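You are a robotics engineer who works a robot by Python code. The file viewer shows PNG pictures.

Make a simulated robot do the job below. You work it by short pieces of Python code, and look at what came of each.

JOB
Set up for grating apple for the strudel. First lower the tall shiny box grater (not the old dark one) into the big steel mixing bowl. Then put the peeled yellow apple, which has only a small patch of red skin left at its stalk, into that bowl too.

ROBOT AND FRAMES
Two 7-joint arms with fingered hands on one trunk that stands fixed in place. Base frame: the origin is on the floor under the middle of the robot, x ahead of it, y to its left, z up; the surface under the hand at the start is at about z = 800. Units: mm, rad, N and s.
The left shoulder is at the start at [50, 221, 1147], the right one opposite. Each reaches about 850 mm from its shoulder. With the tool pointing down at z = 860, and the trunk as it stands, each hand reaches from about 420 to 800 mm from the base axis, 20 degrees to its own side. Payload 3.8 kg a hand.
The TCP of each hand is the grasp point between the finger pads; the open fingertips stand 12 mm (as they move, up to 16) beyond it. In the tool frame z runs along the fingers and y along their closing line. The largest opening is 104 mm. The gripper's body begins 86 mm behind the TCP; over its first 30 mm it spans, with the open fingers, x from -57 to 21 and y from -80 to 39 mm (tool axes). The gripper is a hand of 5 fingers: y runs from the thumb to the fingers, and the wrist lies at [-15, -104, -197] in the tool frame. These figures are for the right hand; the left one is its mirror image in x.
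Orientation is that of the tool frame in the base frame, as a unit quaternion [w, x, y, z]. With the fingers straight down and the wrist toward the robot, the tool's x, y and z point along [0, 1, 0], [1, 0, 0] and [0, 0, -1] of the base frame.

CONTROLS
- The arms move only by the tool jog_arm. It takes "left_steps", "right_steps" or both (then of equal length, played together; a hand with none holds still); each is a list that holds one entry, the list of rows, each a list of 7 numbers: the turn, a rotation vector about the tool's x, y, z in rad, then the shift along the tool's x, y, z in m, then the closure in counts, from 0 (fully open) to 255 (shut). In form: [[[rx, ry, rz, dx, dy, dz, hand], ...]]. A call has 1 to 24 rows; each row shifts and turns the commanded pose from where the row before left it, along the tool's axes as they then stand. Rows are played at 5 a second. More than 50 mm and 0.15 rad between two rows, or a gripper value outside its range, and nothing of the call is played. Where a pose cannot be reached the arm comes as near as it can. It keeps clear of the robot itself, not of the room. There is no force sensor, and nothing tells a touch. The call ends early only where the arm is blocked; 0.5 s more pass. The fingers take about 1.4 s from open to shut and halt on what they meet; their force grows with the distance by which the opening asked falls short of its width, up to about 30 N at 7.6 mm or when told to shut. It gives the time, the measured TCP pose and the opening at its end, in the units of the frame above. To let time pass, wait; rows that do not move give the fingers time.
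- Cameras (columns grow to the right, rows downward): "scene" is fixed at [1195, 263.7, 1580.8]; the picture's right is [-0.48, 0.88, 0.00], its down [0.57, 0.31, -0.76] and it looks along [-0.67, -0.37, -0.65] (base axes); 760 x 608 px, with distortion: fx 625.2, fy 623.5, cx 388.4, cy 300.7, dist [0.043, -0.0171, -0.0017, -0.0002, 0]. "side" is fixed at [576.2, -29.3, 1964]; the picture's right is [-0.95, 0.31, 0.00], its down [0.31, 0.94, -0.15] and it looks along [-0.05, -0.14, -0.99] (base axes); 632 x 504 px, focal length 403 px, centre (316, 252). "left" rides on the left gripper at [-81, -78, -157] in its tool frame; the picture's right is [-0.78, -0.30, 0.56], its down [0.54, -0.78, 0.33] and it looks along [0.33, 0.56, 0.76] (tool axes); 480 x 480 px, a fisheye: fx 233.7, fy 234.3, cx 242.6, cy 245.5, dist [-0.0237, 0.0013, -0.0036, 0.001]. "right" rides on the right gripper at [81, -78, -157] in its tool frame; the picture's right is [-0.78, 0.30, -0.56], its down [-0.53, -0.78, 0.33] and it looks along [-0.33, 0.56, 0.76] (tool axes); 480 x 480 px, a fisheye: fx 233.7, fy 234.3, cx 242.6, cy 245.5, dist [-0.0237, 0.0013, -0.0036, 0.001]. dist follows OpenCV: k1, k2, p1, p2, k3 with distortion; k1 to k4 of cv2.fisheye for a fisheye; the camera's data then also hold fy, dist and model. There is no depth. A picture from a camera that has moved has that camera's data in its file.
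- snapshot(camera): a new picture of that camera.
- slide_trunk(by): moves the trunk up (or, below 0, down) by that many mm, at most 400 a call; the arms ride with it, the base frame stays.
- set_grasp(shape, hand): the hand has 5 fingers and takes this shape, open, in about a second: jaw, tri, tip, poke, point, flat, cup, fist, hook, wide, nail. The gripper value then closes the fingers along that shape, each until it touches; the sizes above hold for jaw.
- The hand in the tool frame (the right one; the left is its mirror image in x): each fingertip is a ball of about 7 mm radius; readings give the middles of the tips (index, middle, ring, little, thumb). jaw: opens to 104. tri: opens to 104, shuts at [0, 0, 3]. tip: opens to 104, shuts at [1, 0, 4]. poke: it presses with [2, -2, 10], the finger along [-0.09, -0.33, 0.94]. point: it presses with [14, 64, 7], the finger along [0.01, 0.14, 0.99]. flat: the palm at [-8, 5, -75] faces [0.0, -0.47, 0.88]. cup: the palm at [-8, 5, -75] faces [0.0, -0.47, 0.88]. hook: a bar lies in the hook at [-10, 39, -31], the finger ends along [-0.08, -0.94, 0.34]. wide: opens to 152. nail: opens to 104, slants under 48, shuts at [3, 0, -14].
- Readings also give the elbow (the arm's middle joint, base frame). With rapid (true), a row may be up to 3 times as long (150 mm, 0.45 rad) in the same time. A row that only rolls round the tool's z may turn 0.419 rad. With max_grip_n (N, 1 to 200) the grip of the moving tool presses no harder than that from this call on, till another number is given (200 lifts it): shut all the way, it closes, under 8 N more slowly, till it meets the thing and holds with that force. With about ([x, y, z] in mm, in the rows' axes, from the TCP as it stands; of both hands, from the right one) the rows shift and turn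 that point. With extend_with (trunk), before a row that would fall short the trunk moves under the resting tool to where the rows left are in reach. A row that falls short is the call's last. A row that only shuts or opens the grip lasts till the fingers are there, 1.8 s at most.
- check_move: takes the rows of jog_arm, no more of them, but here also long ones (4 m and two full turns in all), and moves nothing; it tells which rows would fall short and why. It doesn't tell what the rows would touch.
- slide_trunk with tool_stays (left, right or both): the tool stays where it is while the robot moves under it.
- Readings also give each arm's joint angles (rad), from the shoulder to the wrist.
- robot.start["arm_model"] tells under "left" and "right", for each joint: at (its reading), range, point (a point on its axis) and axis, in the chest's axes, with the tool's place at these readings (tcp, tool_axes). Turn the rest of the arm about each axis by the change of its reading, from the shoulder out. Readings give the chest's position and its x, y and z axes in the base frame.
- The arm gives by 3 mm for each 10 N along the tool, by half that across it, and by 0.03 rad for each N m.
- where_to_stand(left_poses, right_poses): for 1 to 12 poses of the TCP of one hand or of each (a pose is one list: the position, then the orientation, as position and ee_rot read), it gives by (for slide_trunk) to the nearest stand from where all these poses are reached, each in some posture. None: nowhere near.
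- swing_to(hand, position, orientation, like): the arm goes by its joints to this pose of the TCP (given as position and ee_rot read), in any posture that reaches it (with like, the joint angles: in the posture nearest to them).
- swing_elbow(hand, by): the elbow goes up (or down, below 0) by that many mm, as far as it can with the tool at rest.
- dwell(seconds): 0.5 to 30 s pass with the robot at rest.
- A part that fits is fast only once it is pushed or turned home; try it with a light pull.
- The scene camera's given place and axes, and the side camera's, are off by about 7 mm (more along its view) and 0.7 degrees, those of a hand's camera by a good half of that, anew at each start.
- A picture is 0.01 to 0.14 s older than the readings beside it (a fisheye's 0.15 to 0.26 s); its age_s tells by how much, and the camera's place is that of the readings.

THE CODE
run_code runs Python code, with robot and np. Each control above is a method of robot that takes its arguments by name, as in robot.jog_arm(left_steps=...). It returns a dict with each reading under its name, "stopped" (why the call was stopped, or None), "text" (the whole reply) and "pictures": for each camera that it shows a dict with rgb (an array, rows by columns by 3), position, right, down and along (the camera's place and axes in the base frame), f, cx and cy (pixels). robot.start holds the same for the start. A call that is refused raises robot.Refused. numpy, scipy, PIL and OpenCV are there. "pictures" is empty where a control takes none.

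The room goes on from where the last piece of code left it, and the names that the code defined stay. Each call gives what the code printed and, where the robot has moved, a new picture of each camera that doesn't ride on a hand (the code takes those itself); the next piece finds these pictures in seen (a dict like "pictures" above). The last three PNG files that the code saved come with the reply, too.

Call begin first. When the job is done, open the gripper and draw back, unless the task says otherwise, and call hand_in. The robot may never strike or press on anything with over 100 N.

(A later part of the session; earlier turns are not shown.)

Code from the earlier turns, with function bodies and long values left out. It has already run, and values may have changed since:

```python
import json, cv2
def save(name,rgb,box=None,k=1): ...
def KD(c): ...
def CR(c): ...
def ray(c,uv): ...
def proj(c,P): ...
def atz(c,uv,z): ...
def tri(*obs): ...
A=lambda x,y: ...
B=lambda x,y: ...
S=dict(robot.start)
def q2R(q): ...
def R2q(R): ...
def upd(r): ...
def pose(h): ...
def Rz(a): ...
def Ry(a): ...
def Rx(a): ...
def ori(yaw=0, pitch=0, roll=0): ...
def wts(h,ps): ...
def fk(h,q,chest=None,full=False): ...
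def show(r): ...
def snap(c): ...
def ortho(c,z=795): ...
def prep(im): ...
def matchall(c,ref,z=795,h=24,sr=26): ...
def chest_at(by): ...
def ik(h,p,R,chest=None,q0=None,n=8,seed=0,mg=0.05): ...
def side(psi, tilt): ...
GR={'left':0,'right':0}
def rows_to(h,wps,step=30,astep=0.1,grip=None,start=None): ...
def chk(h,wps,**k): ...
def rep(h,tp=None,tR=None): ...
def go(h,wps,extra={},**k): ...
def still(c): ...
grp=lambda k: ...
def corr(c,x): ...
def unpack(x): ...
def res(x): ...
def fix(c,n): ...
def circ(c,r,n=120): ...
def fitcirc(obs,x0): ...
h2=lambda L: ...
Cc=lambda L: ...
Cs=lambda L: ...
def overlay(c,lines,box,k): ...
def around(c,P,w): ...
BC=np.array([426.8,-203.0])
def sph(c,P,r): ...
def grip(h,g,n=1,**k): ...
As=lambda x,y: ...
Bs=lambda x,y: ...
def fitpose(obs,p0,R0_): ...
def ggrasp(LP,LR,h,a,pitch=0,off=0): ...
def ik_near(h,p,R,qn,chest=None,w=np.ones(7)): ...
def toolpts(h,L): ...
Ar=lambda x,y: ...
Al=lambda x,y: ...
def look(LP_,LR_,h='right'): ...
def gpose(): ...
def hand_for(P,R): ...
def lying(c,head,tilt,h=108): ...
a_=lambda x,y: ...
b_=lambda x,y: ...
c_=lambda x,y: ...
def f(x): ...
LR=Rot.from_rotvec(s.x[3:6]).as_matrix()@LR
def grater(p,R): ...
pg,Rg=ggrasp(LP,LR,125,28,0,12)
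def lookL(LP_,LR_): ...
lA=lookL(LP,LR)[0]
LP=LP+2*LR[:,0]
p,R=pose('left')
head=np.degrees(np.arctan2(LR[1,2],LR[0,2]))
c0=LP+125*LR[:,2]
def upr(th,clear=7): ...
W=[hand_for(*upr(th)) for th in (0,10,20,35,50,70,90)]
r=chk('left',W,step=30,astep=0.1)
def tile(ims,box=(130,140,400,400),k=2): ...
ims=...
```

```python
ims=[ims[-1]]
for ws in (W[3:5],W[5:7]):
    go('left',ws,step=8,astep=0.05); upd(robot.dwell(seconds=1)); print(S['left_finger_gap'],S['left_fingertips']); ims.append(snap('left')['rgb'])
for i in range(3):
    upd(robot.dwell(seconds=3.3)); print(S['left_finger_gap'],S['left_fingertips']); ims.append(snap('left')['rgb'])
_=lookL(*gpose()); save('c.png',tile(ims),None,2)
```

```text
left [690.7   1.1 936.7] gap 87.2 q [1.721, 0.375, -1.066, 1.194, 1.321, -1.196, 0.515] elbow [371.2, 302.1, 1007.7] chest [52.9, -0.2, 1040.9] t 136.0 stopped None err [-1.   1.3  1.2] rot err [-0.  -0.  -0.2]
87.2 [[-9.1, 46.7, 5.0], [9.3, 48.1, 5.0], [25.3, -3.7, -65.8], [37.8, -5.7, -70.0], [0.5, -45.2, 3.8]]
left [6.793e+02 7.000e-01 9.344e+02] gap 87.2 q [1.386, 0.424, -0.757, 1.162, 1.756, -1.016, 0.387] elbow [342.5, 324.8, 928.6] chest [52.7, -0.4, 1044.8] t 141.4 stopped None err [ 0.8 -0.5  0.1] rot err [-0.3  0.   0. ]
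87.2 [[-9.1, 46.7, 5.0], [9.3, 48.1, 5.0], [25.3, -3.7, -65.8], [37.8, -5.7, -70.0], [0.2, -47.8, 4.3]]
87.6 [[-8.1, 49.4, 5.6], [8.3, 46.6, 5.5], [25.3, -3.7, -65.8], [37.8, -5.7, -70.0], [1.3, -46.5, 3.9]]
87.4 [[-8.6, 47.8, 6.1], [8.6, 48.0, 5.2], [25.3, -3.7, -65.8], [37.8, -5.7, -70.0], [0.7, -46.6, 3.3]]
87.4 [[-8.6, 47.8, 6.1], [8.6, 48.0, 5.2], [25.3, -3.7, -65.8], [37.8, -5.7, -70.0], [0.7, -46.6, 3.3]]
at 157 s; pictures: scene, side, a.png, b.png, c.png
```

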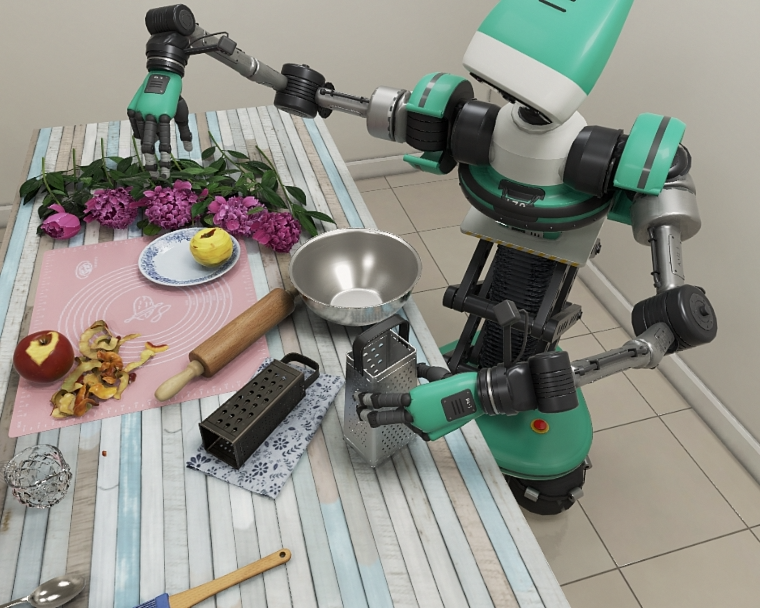

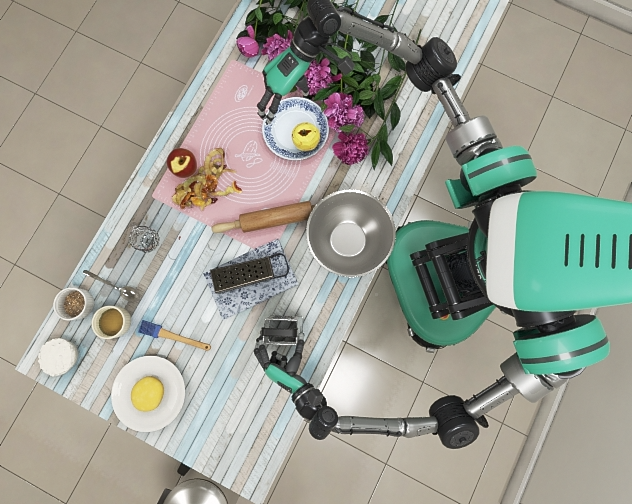

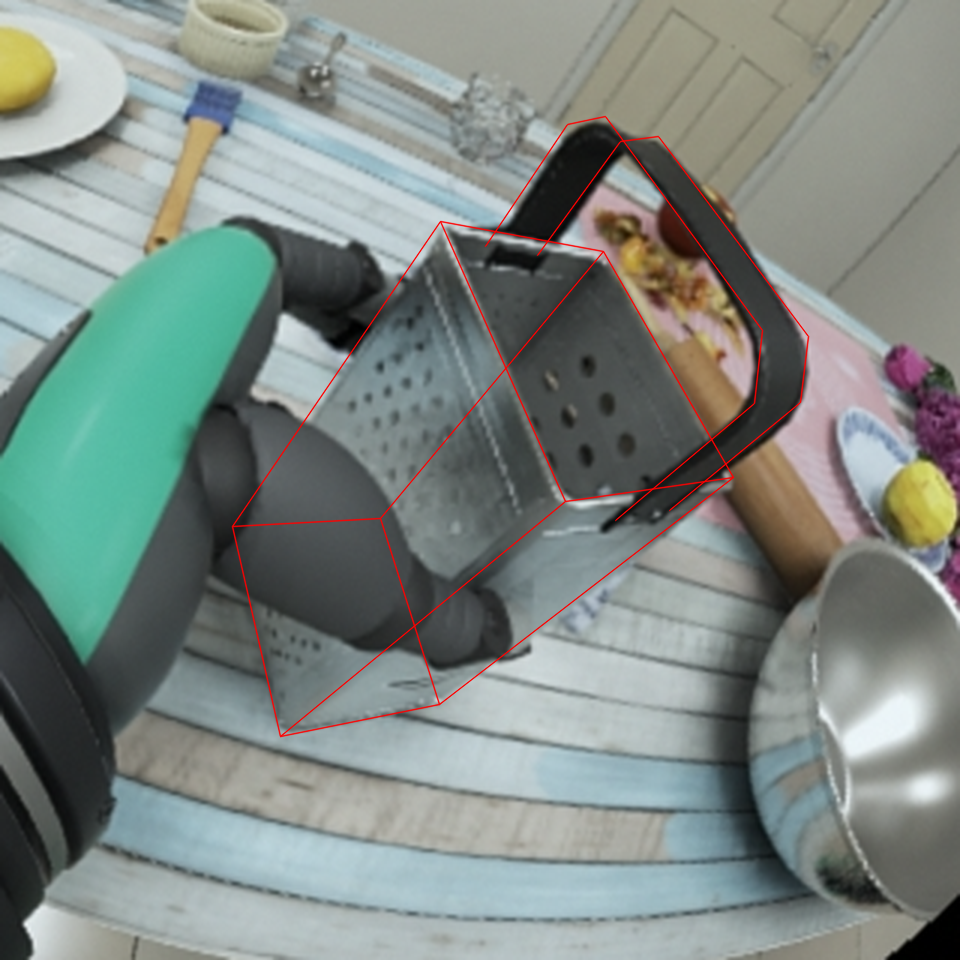

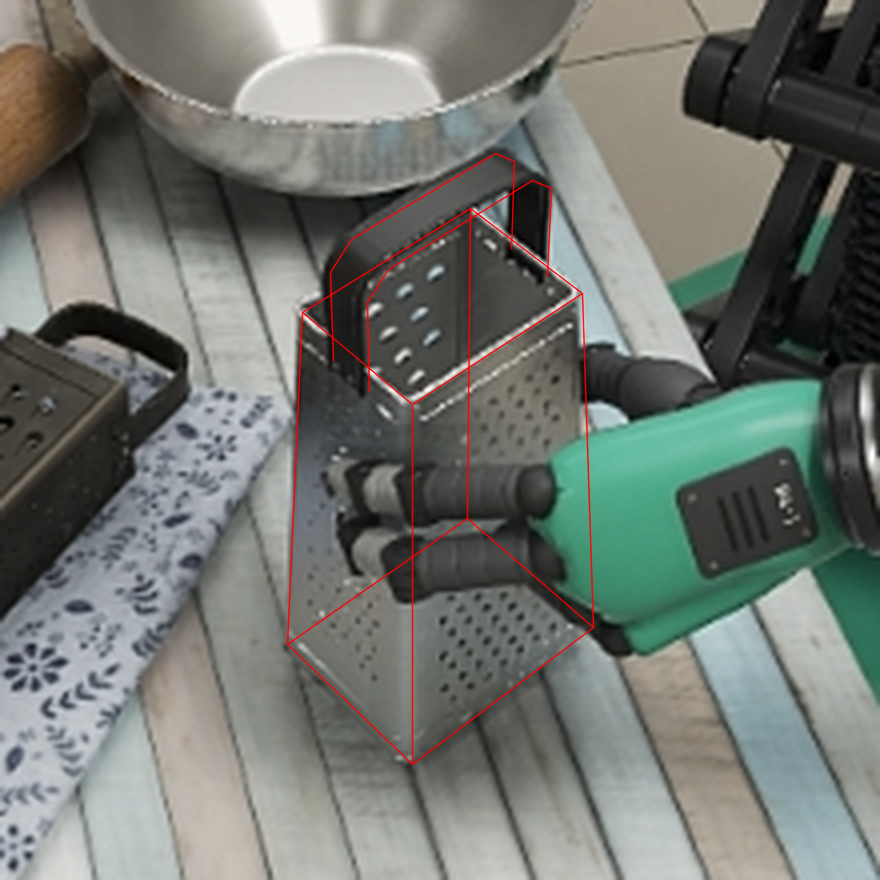

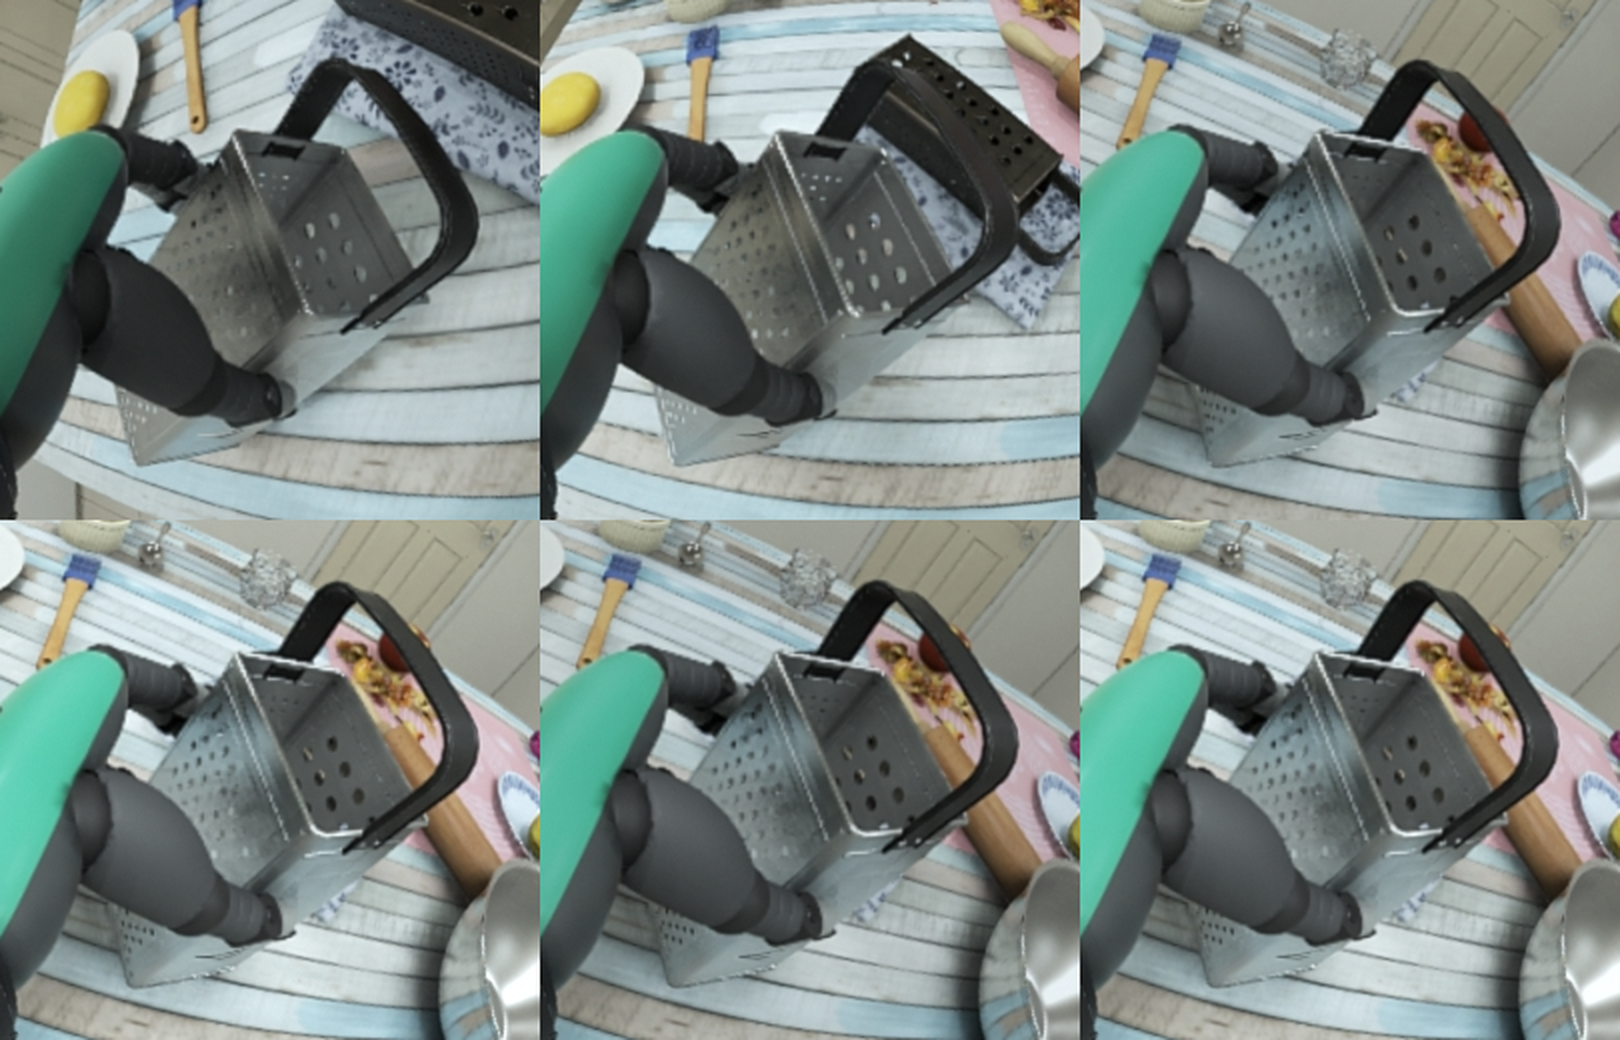

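```python
lB=_[0]
def prof(Rs,zc,hs): return [circ([*BC,802.5+h],np.sqrt(Rs**2-(zc-h)**2)) for h in hs]
save('a.png',overlay(lB,prof(113.5,99.8,(0,6,12,20,30,45,60,80))+[circ([*BC,900],119.6)],(330,290,480,450),7))
def seat(d,psi,dz=0,dt=0,Rs=112,zc=99.8):
    t=0.15
    for i in range(20):
        xf=d+35.8*np.cos(t); h=zc-np.sqrt(Rs**2-xf**2-45.5**2); t=np.arcsin(h/71.6)
    u=Rz(psi)@[1,0,0]; P=np.r_[BC,803+h/2+dz]-d*u
    return P,Rz(psi+90)@Rx(np.degrees(t)+dt),np.degrees(t)
PSI=-78
P,R,t=seat(17,PSI); print(P,R.round(2),t,hand_for(P,R)[0])
def upright(xy,zb,psi): return np.r_[xy,zb],Rz(psi+90)
W=[hand_for(*upright((660,-15),870,-108)),hand_for(*upright((630,-40),925,-104)),hand_for(*upright((520,-130),925,-90)),hand_for(*upright(P[:2],925,PSI)),hand_for(*seat(17,PSI,40)[:2]),hand_for(P,R)]
r=chk('left',W,step=35,astep=0.12)
```

```text
[ 423.26550126 -186.37149079  808.91796338] [[ 0.98 -0.21  0.03]
 [ 0.21  0.96 -0.16]
 [ 0.    0.17  0.99]] 9.515025014942752 [ 424.72601873 -195.38995378  934.40318737]
18 every row is in reach
left fingertips at the last pose, as now bent (base frame): [[472.0, -193.0, 936.0], [470.0, -183.0, 923.0], [406.0, -130.0, 952.0], [402.0, -119.0, 945.0], [379.0, -206.0, 929.0]]
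at 160 s; pictures: scene, side, a.png
```

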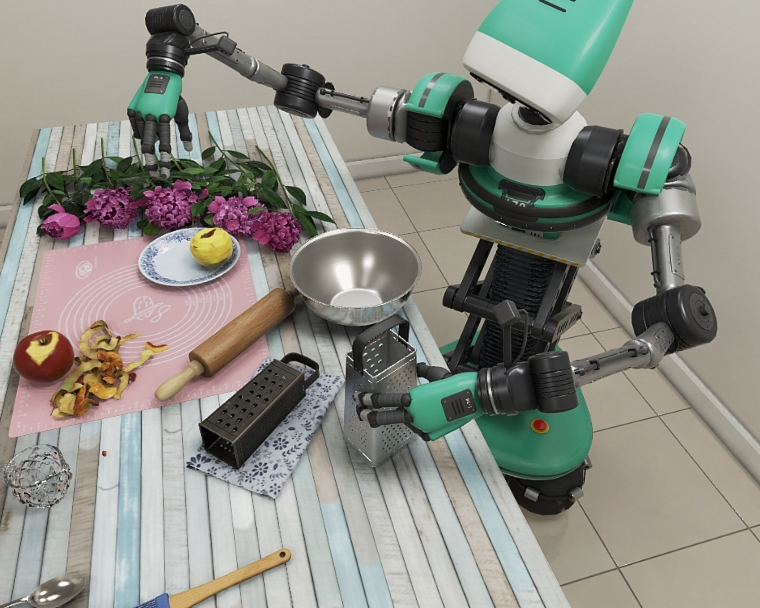

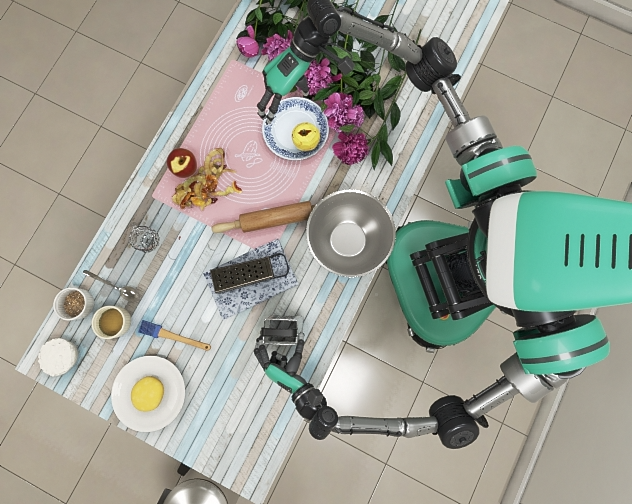

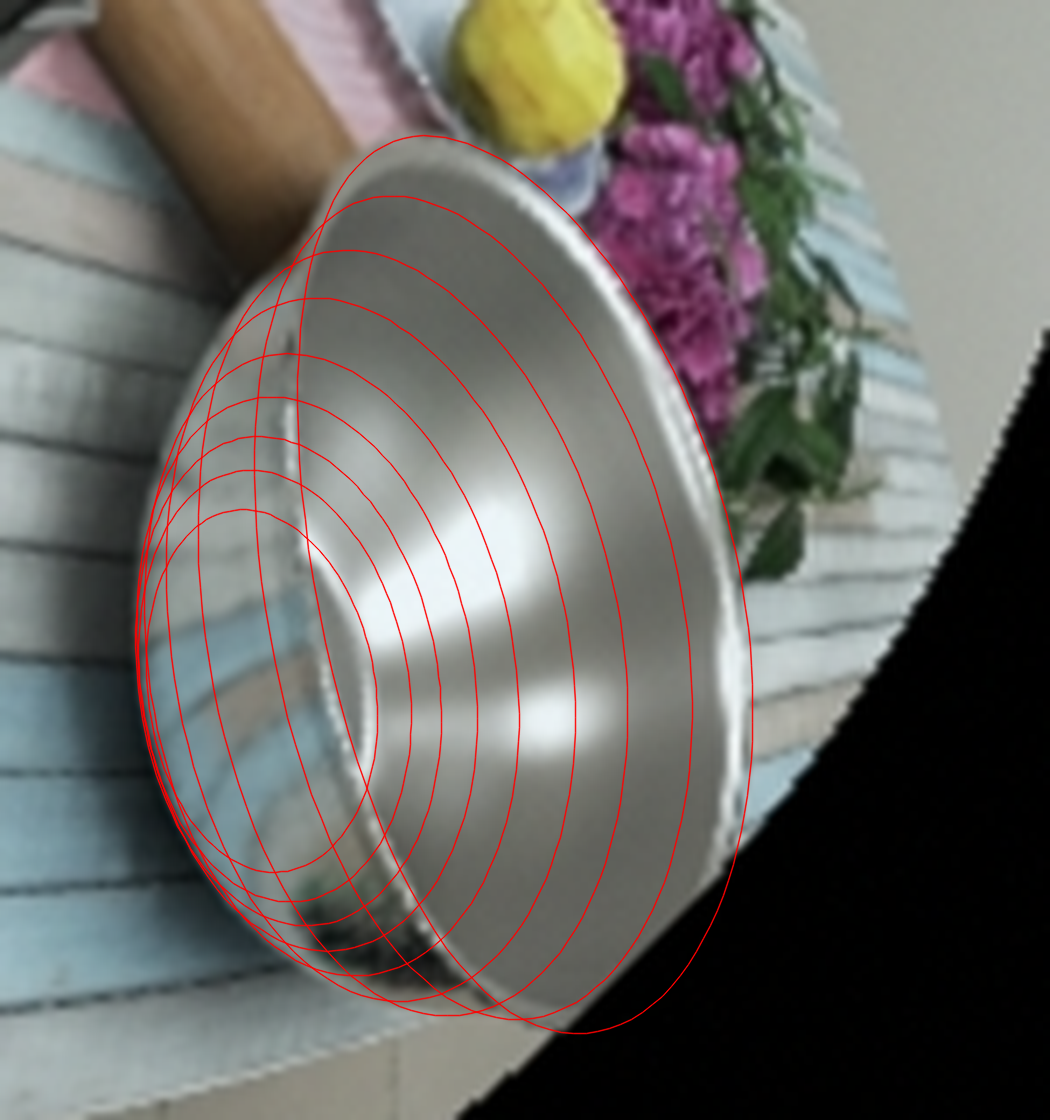

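```python
ims=[lB['rgb']]
def held(h):
    t=np.array(S[h+'_fingertips']); return (t[0,1]+t[1,1])/2-t[4,1]-14.3
def shift(a,b,box=(250,160,380,310)):
    f=lambda im:cv2.Canny(cv2.cvtColor(np.ascontiguousarray(im),cv2.COLOR_RGB2GRAY),60,140).astype(np.float32)
    A_,B_=cv2.GaussianBlur(f(a),(0,0),1),cv2.GaussianBlur(f(b),(0,0),1); x0,y0,x1,y1=box
    m=cv2.matchTemplate(B_[y0-10:y1+10,x0-10:x1+10],A_[y0:y1,x0:x1],cv2.TM_CCOEFF_NORMED); j,k=np.unravel_index(m.argmax(),m.shape); return int(k-10),int(j-10),round(float(m.max()),2)
for w in W[:2]:
    go('left',[w],step=8,astep=0.04); ims.append(still('left')['rgb']); sh=shift(ims[0],ims[-1]); print(round(held('left'),1),sh)
    if held('left')<70 or max(abs(sh[0]),abs(sh[1]))>3: break
_=lookL(*gpose()); save('c.png',tile(ims),None,2)
```

```text
left [662.2  -3.7 994.5] gap 87.7 q [1.452, 0.469, -0.754, 1.292, 1.702, -1.038, 0.572] elbow [345.6, 337.0, 944.3] chest [52.5, -0.5, 1044.8] t 163.6 stopped None err [-1.  -0.  -0.8] rot err [ 0.1 -0.2 -0.5]
80.2 (0, 0, 0.54)
left [ 632.8  -28.6 1052. ] gap 87.6 q [1.536, 0.522, -0.808, 1.496, 1.578, -0.984, 0.909] elbow [345.8, 346.7, 972.4] chest [52.5, -0.4, 1044.9] t 167.5 stopped None err [ 0.4 -0.1  1.7] rot err [0.1 0.  0.4]
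80.2 (0, -1, 0.48)
at 171 s; pictures: scene, side, a.png, b.png, c.png
```

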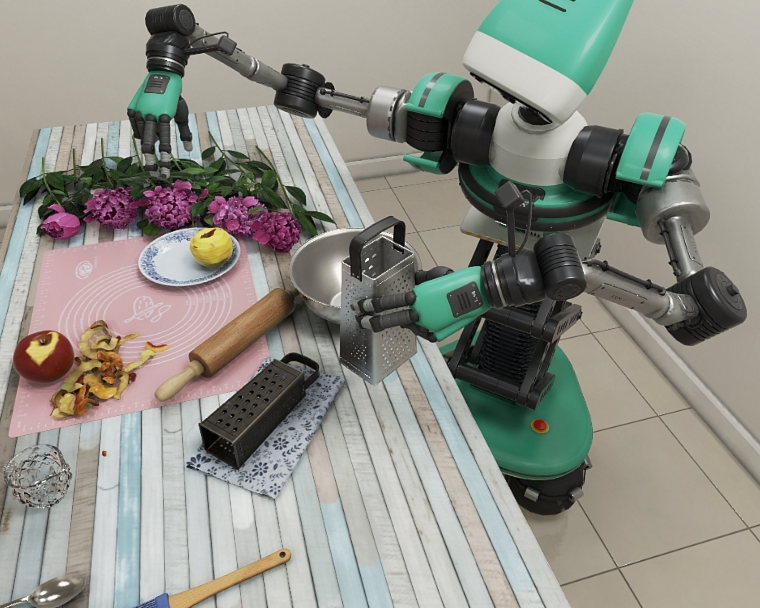

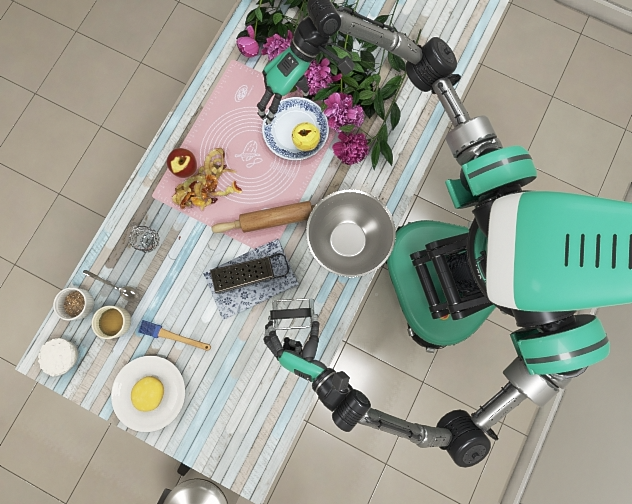

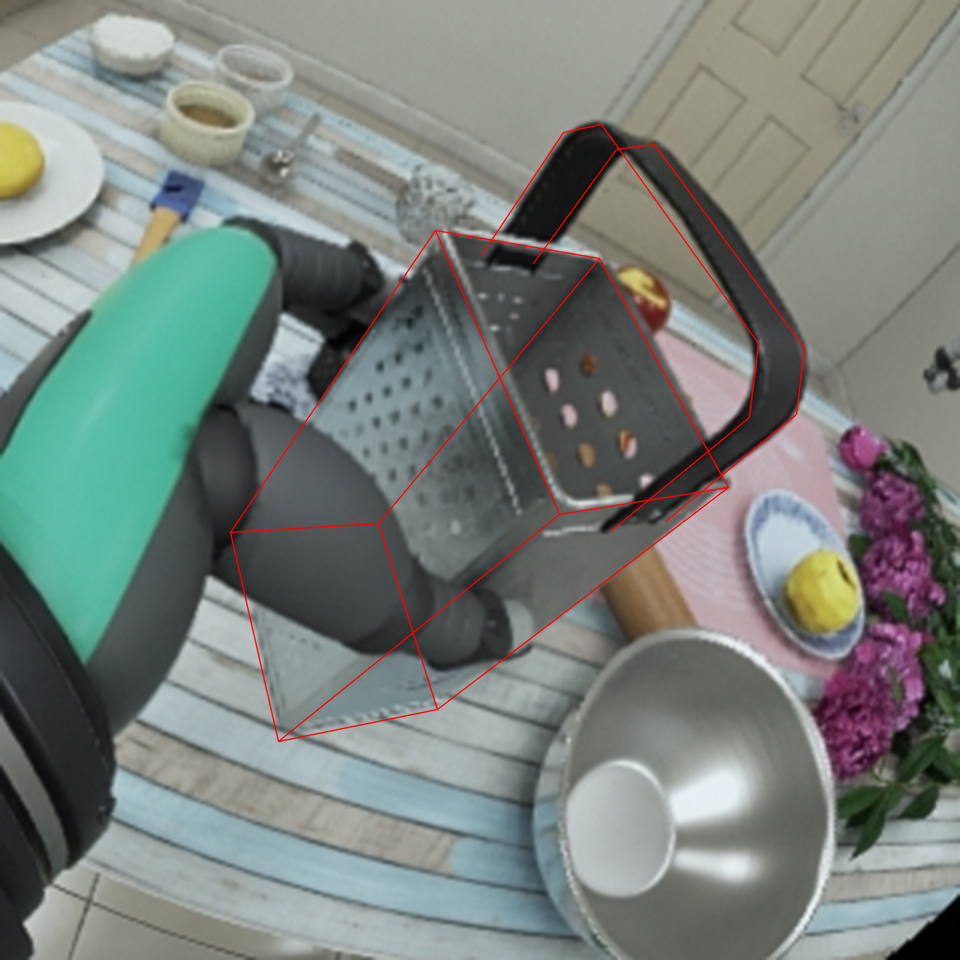

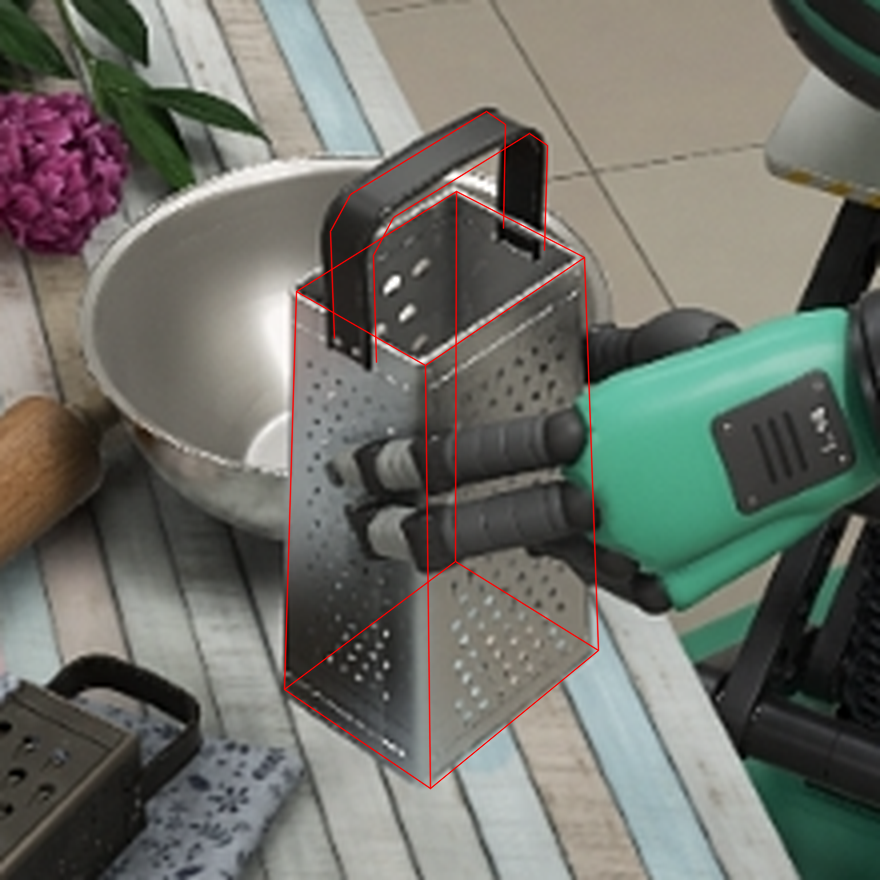

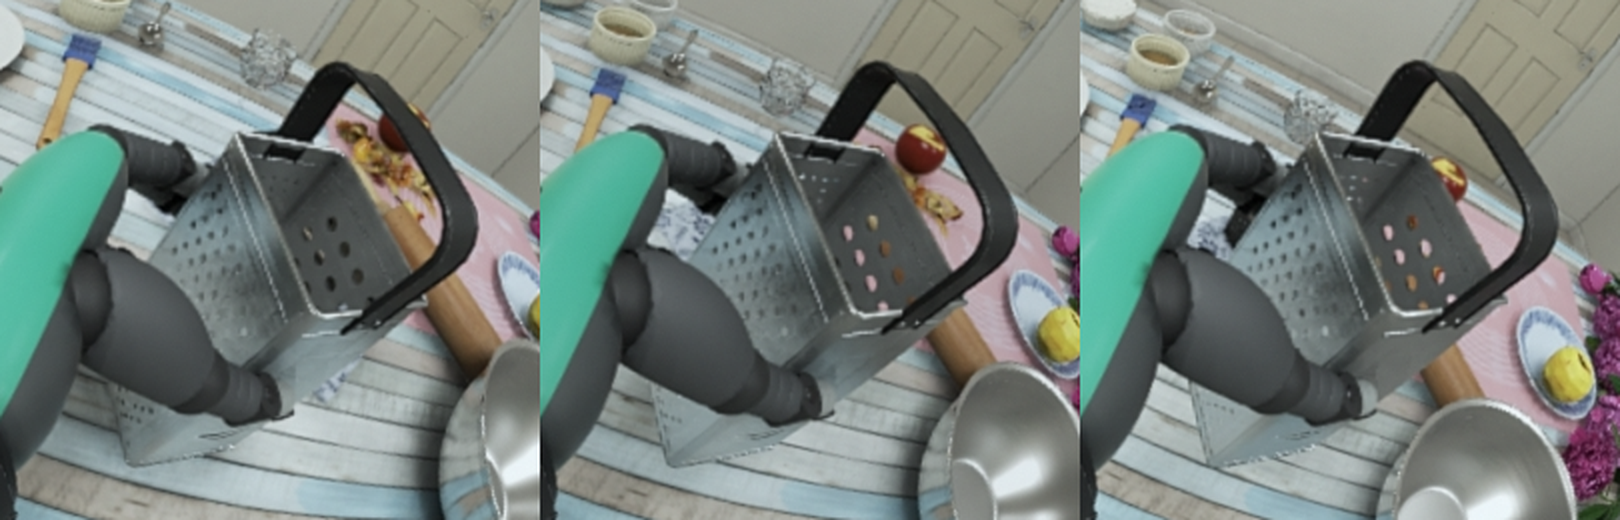

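```python
ims=ims[:1]
for ws in (W[2:4],[hand_for(*seat(14,PSI,60,-3)[:2]),hand_for(*seat(17,PSI,25)[:2])]):
    go('left',ws,step=11,astep=0.04); ims.append(still('left')['rgb']); sh=shift(ims[0],ims[-1]); print(round(held('left'),1),sh)
    if held('left')<70 or max(abs(sh[0]),abs(sh[1]))>3: break
def lookB(LP_,LR_,extra=[]):
    l=fix(still('left'),'left'); r=fix(snap('right'),'right'); s=fix(snap('scene'),'scene'); d=fix(snap('side'),'side')
    G=grater(LP_,LR_)+[circ([*BC,900],119.6),circ([*BC,803],51)]+extra; c=np.r_[BC,900]
    save('a.png',overlay(l,G,(100,130,420,450),3))
    save('b.png',np.hstack([overlay(s,G,around(s,c,100),4),overlay(d,G,around(d,c,50),8)]))
    save('c.png',overlay(r,G,around(r,c,100),4)); return l,r,s,d
V=lookB(*gpose())
```

```text
left [ 421.6 -174.7 1051.4] gap 87.3 q [1.644, 0.222, -1.107, 2.253, 0.536, -1.552, 2.332] elbow [375.9, 260.3, 981.8] chest [52.3, -0.7, 1042.7] t 179.4 stopped None err [1.2 0.3 1.1] rot err [-0.  -0.1 -0. ]
80.8 (0, -1, 0.5)
left [ 423.  -195.5  957.3] gap 87.6 q [1.593, 0.182, -1.307, 2.187, 0.443, -1.543, 2.33] elbow [376.1, 246.3, 960.7] chest [53.3, 0.3, 1041.2] t 183.3 stopped None err [-1.7 -0.1 -2.1] rot err [-0.5  0.   0.1]
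80.4 (1, -1, 0.43)
at 187 s; pictures: scene, side, a.png, b.png, c.png
```

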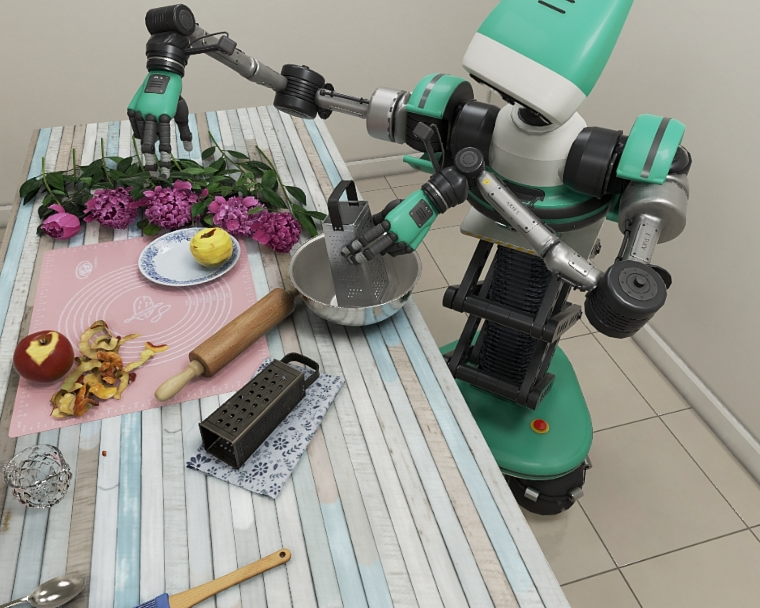

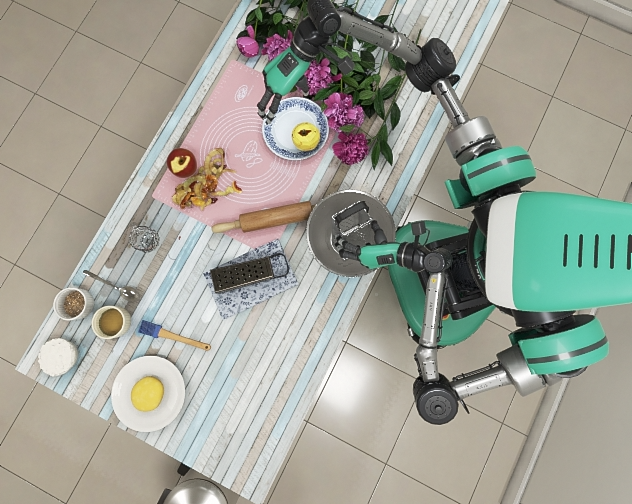

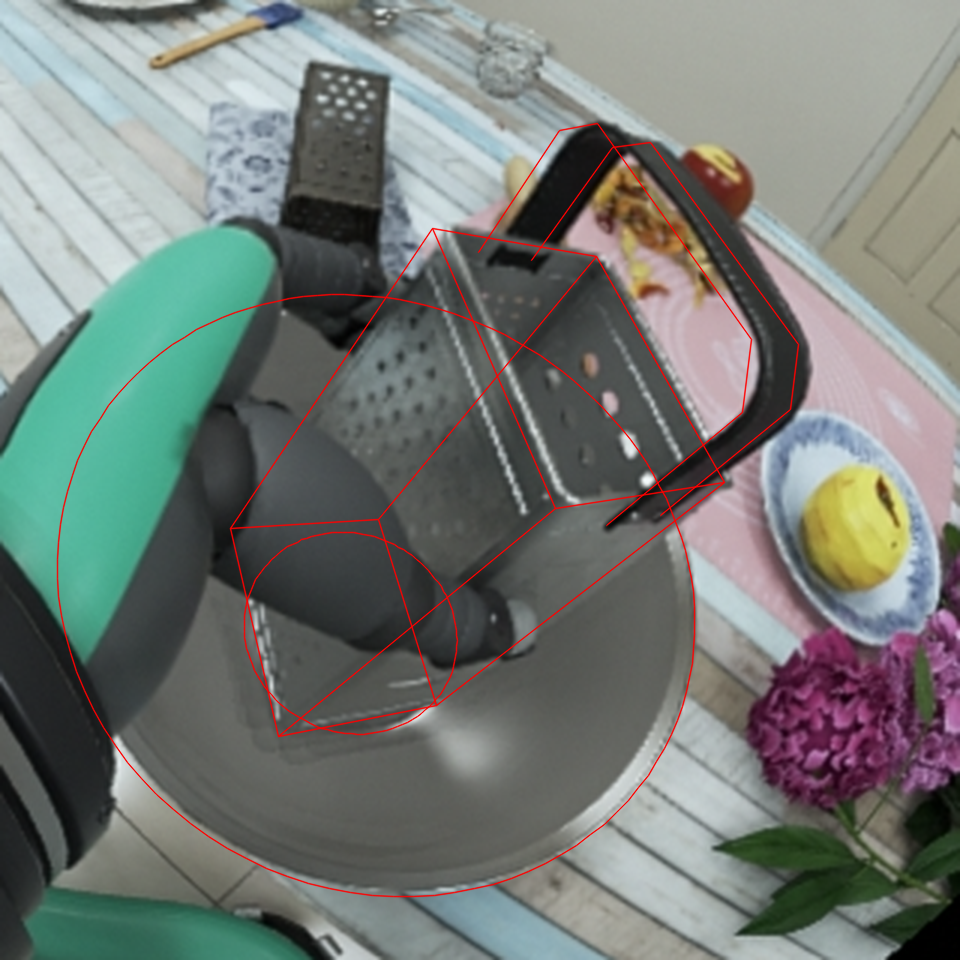

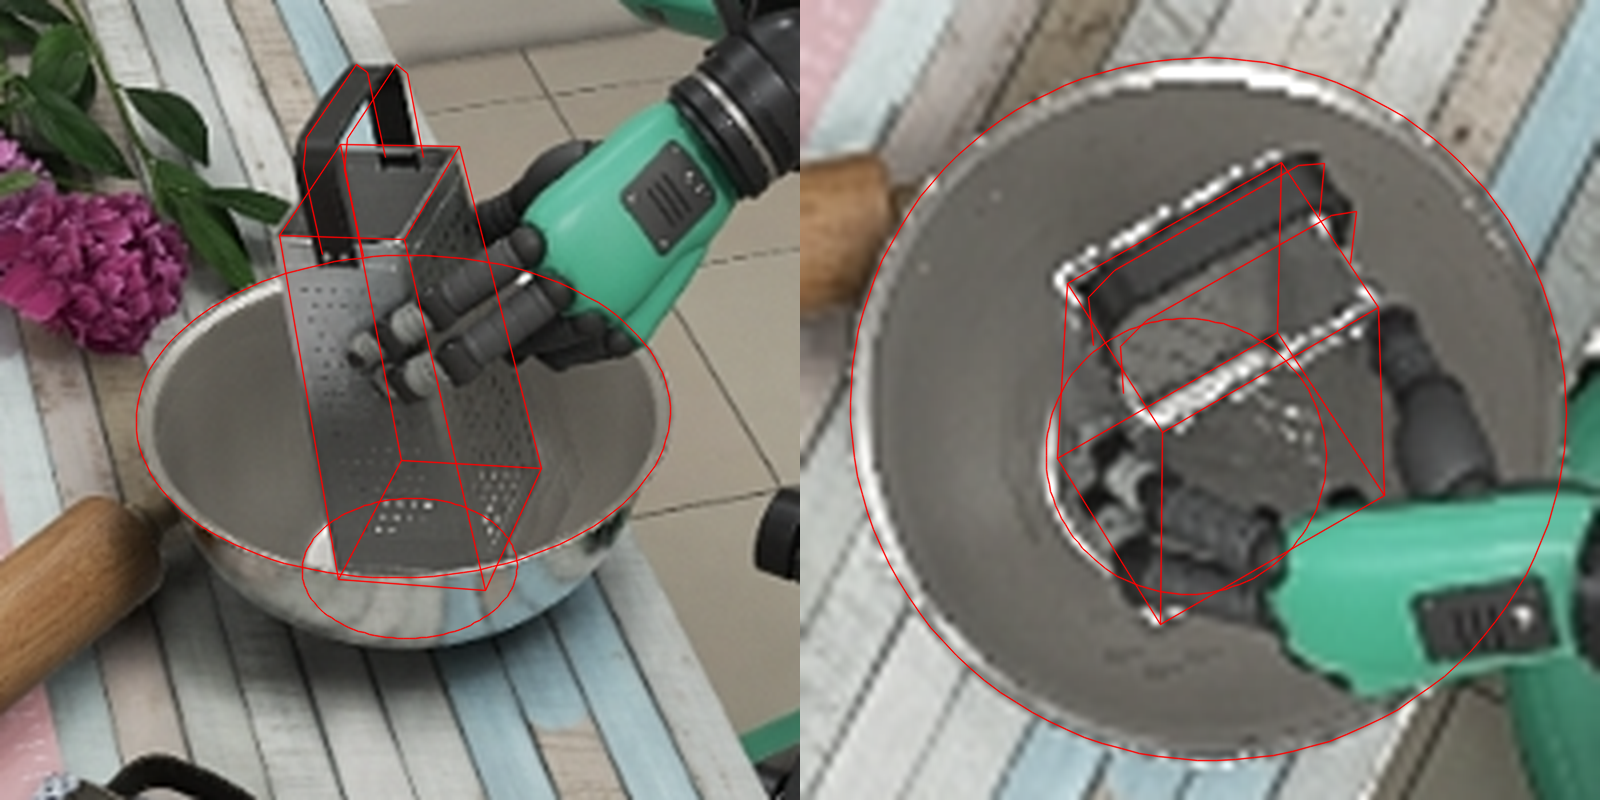

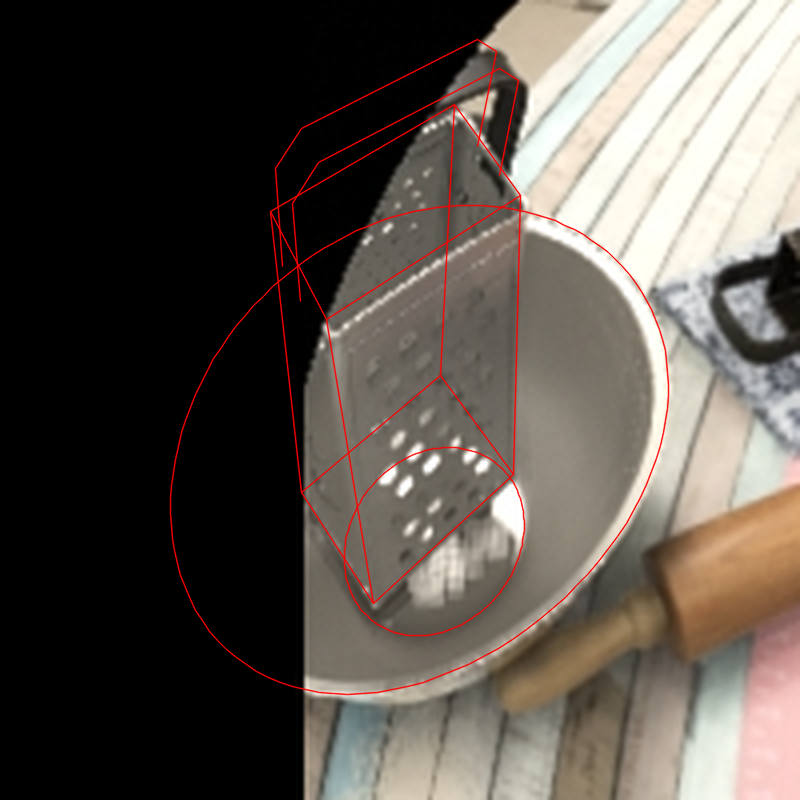

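```python
gray=lambda im:cv2.cvtColor(np.ascontiguousarray(im).astype(np.uint8),cv2.COLOR_RGB2GRAY)
TP=np.float32([[100+x/3,130+y/3] for x,y in [(515,258),(565,500),(612,525),(590,365),(400,375),(410,685),(280,725)]]).reshape(-1,1,2)
def track(a,b,pts=TP):
    q,st,e=cv2.calcOpticalFlowPyrLK(gray(a),gray(b),pts,None,winSize=(15,15),maxLevel=1); return (q-pts).reshape(-1,2).round(1)
def rel(h,d):
    p,R=pose(h); r=upd(robot.jog_arm(**{h+'_steps':[[[0,0,0,*map(float,R.T@np.array(d)/1000),GR[h]]]]})); return r
tp,tR=hand_for(*seat(17,PSI,9,-0.3)[:2])
go('left',[(tp,tR)],step=6)
ref=still('left')['rgb']; bowlref=snap('scene')['rgb']
BP=np.float32([[292,265],[421,265],[330,318],[385,318]]).reshape(-1,1,2)
tz=hand_for(*seat(17,PSI,0,-0.3)[:2])[0]
for i in range(3):
    rel('left',[0,0,-2.5]); im=still('left')['rgb']; t=track(ref,im)
    print((pose('left')[0]-tz).round(1),t.tolist(),track(bowlref,snap('scene')['rgb'],BP).tolist())
    if np.median(np.hypot(*t.T))>0.5: break
V=lookB(*gpose())
```

```text
left [ 424.4 -193.5  943.3] gap 86.8 q [1.588, 0.197, -1.339, 2.189, 0.429, -1.522, 2.342] elbow [371.9, 249.2, 962.3] chest [53.3, 0.1, 1041.2] t 190.3 stopped None err [-0.2  1.2 -0.1] rot err [ 0.2  0.2 -0. ]
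[-0.7 -0.3  7.1] [[0.8999999761581421, 0.800000011920929], [-1.0, 2.200000047683716], [-1.2999999523162842, 2.200000047683716], [0.20000000298023224, 1.5], [0.10000000149011612, 0.10000000149011612], [0.699999988079071, -1.600000023841858], [-1.100000023841858, 0.30000001192092896]] [[0.20000000298023224, 0.4000000059604645], [0.20000000298023224, 0.0], [0.20000000298023224, 0.4000000059604645], [0.20000000298023224, 0.4000000059604645]]
at 197 s; pictures: scene, side, a.png, b.png, c.png
```

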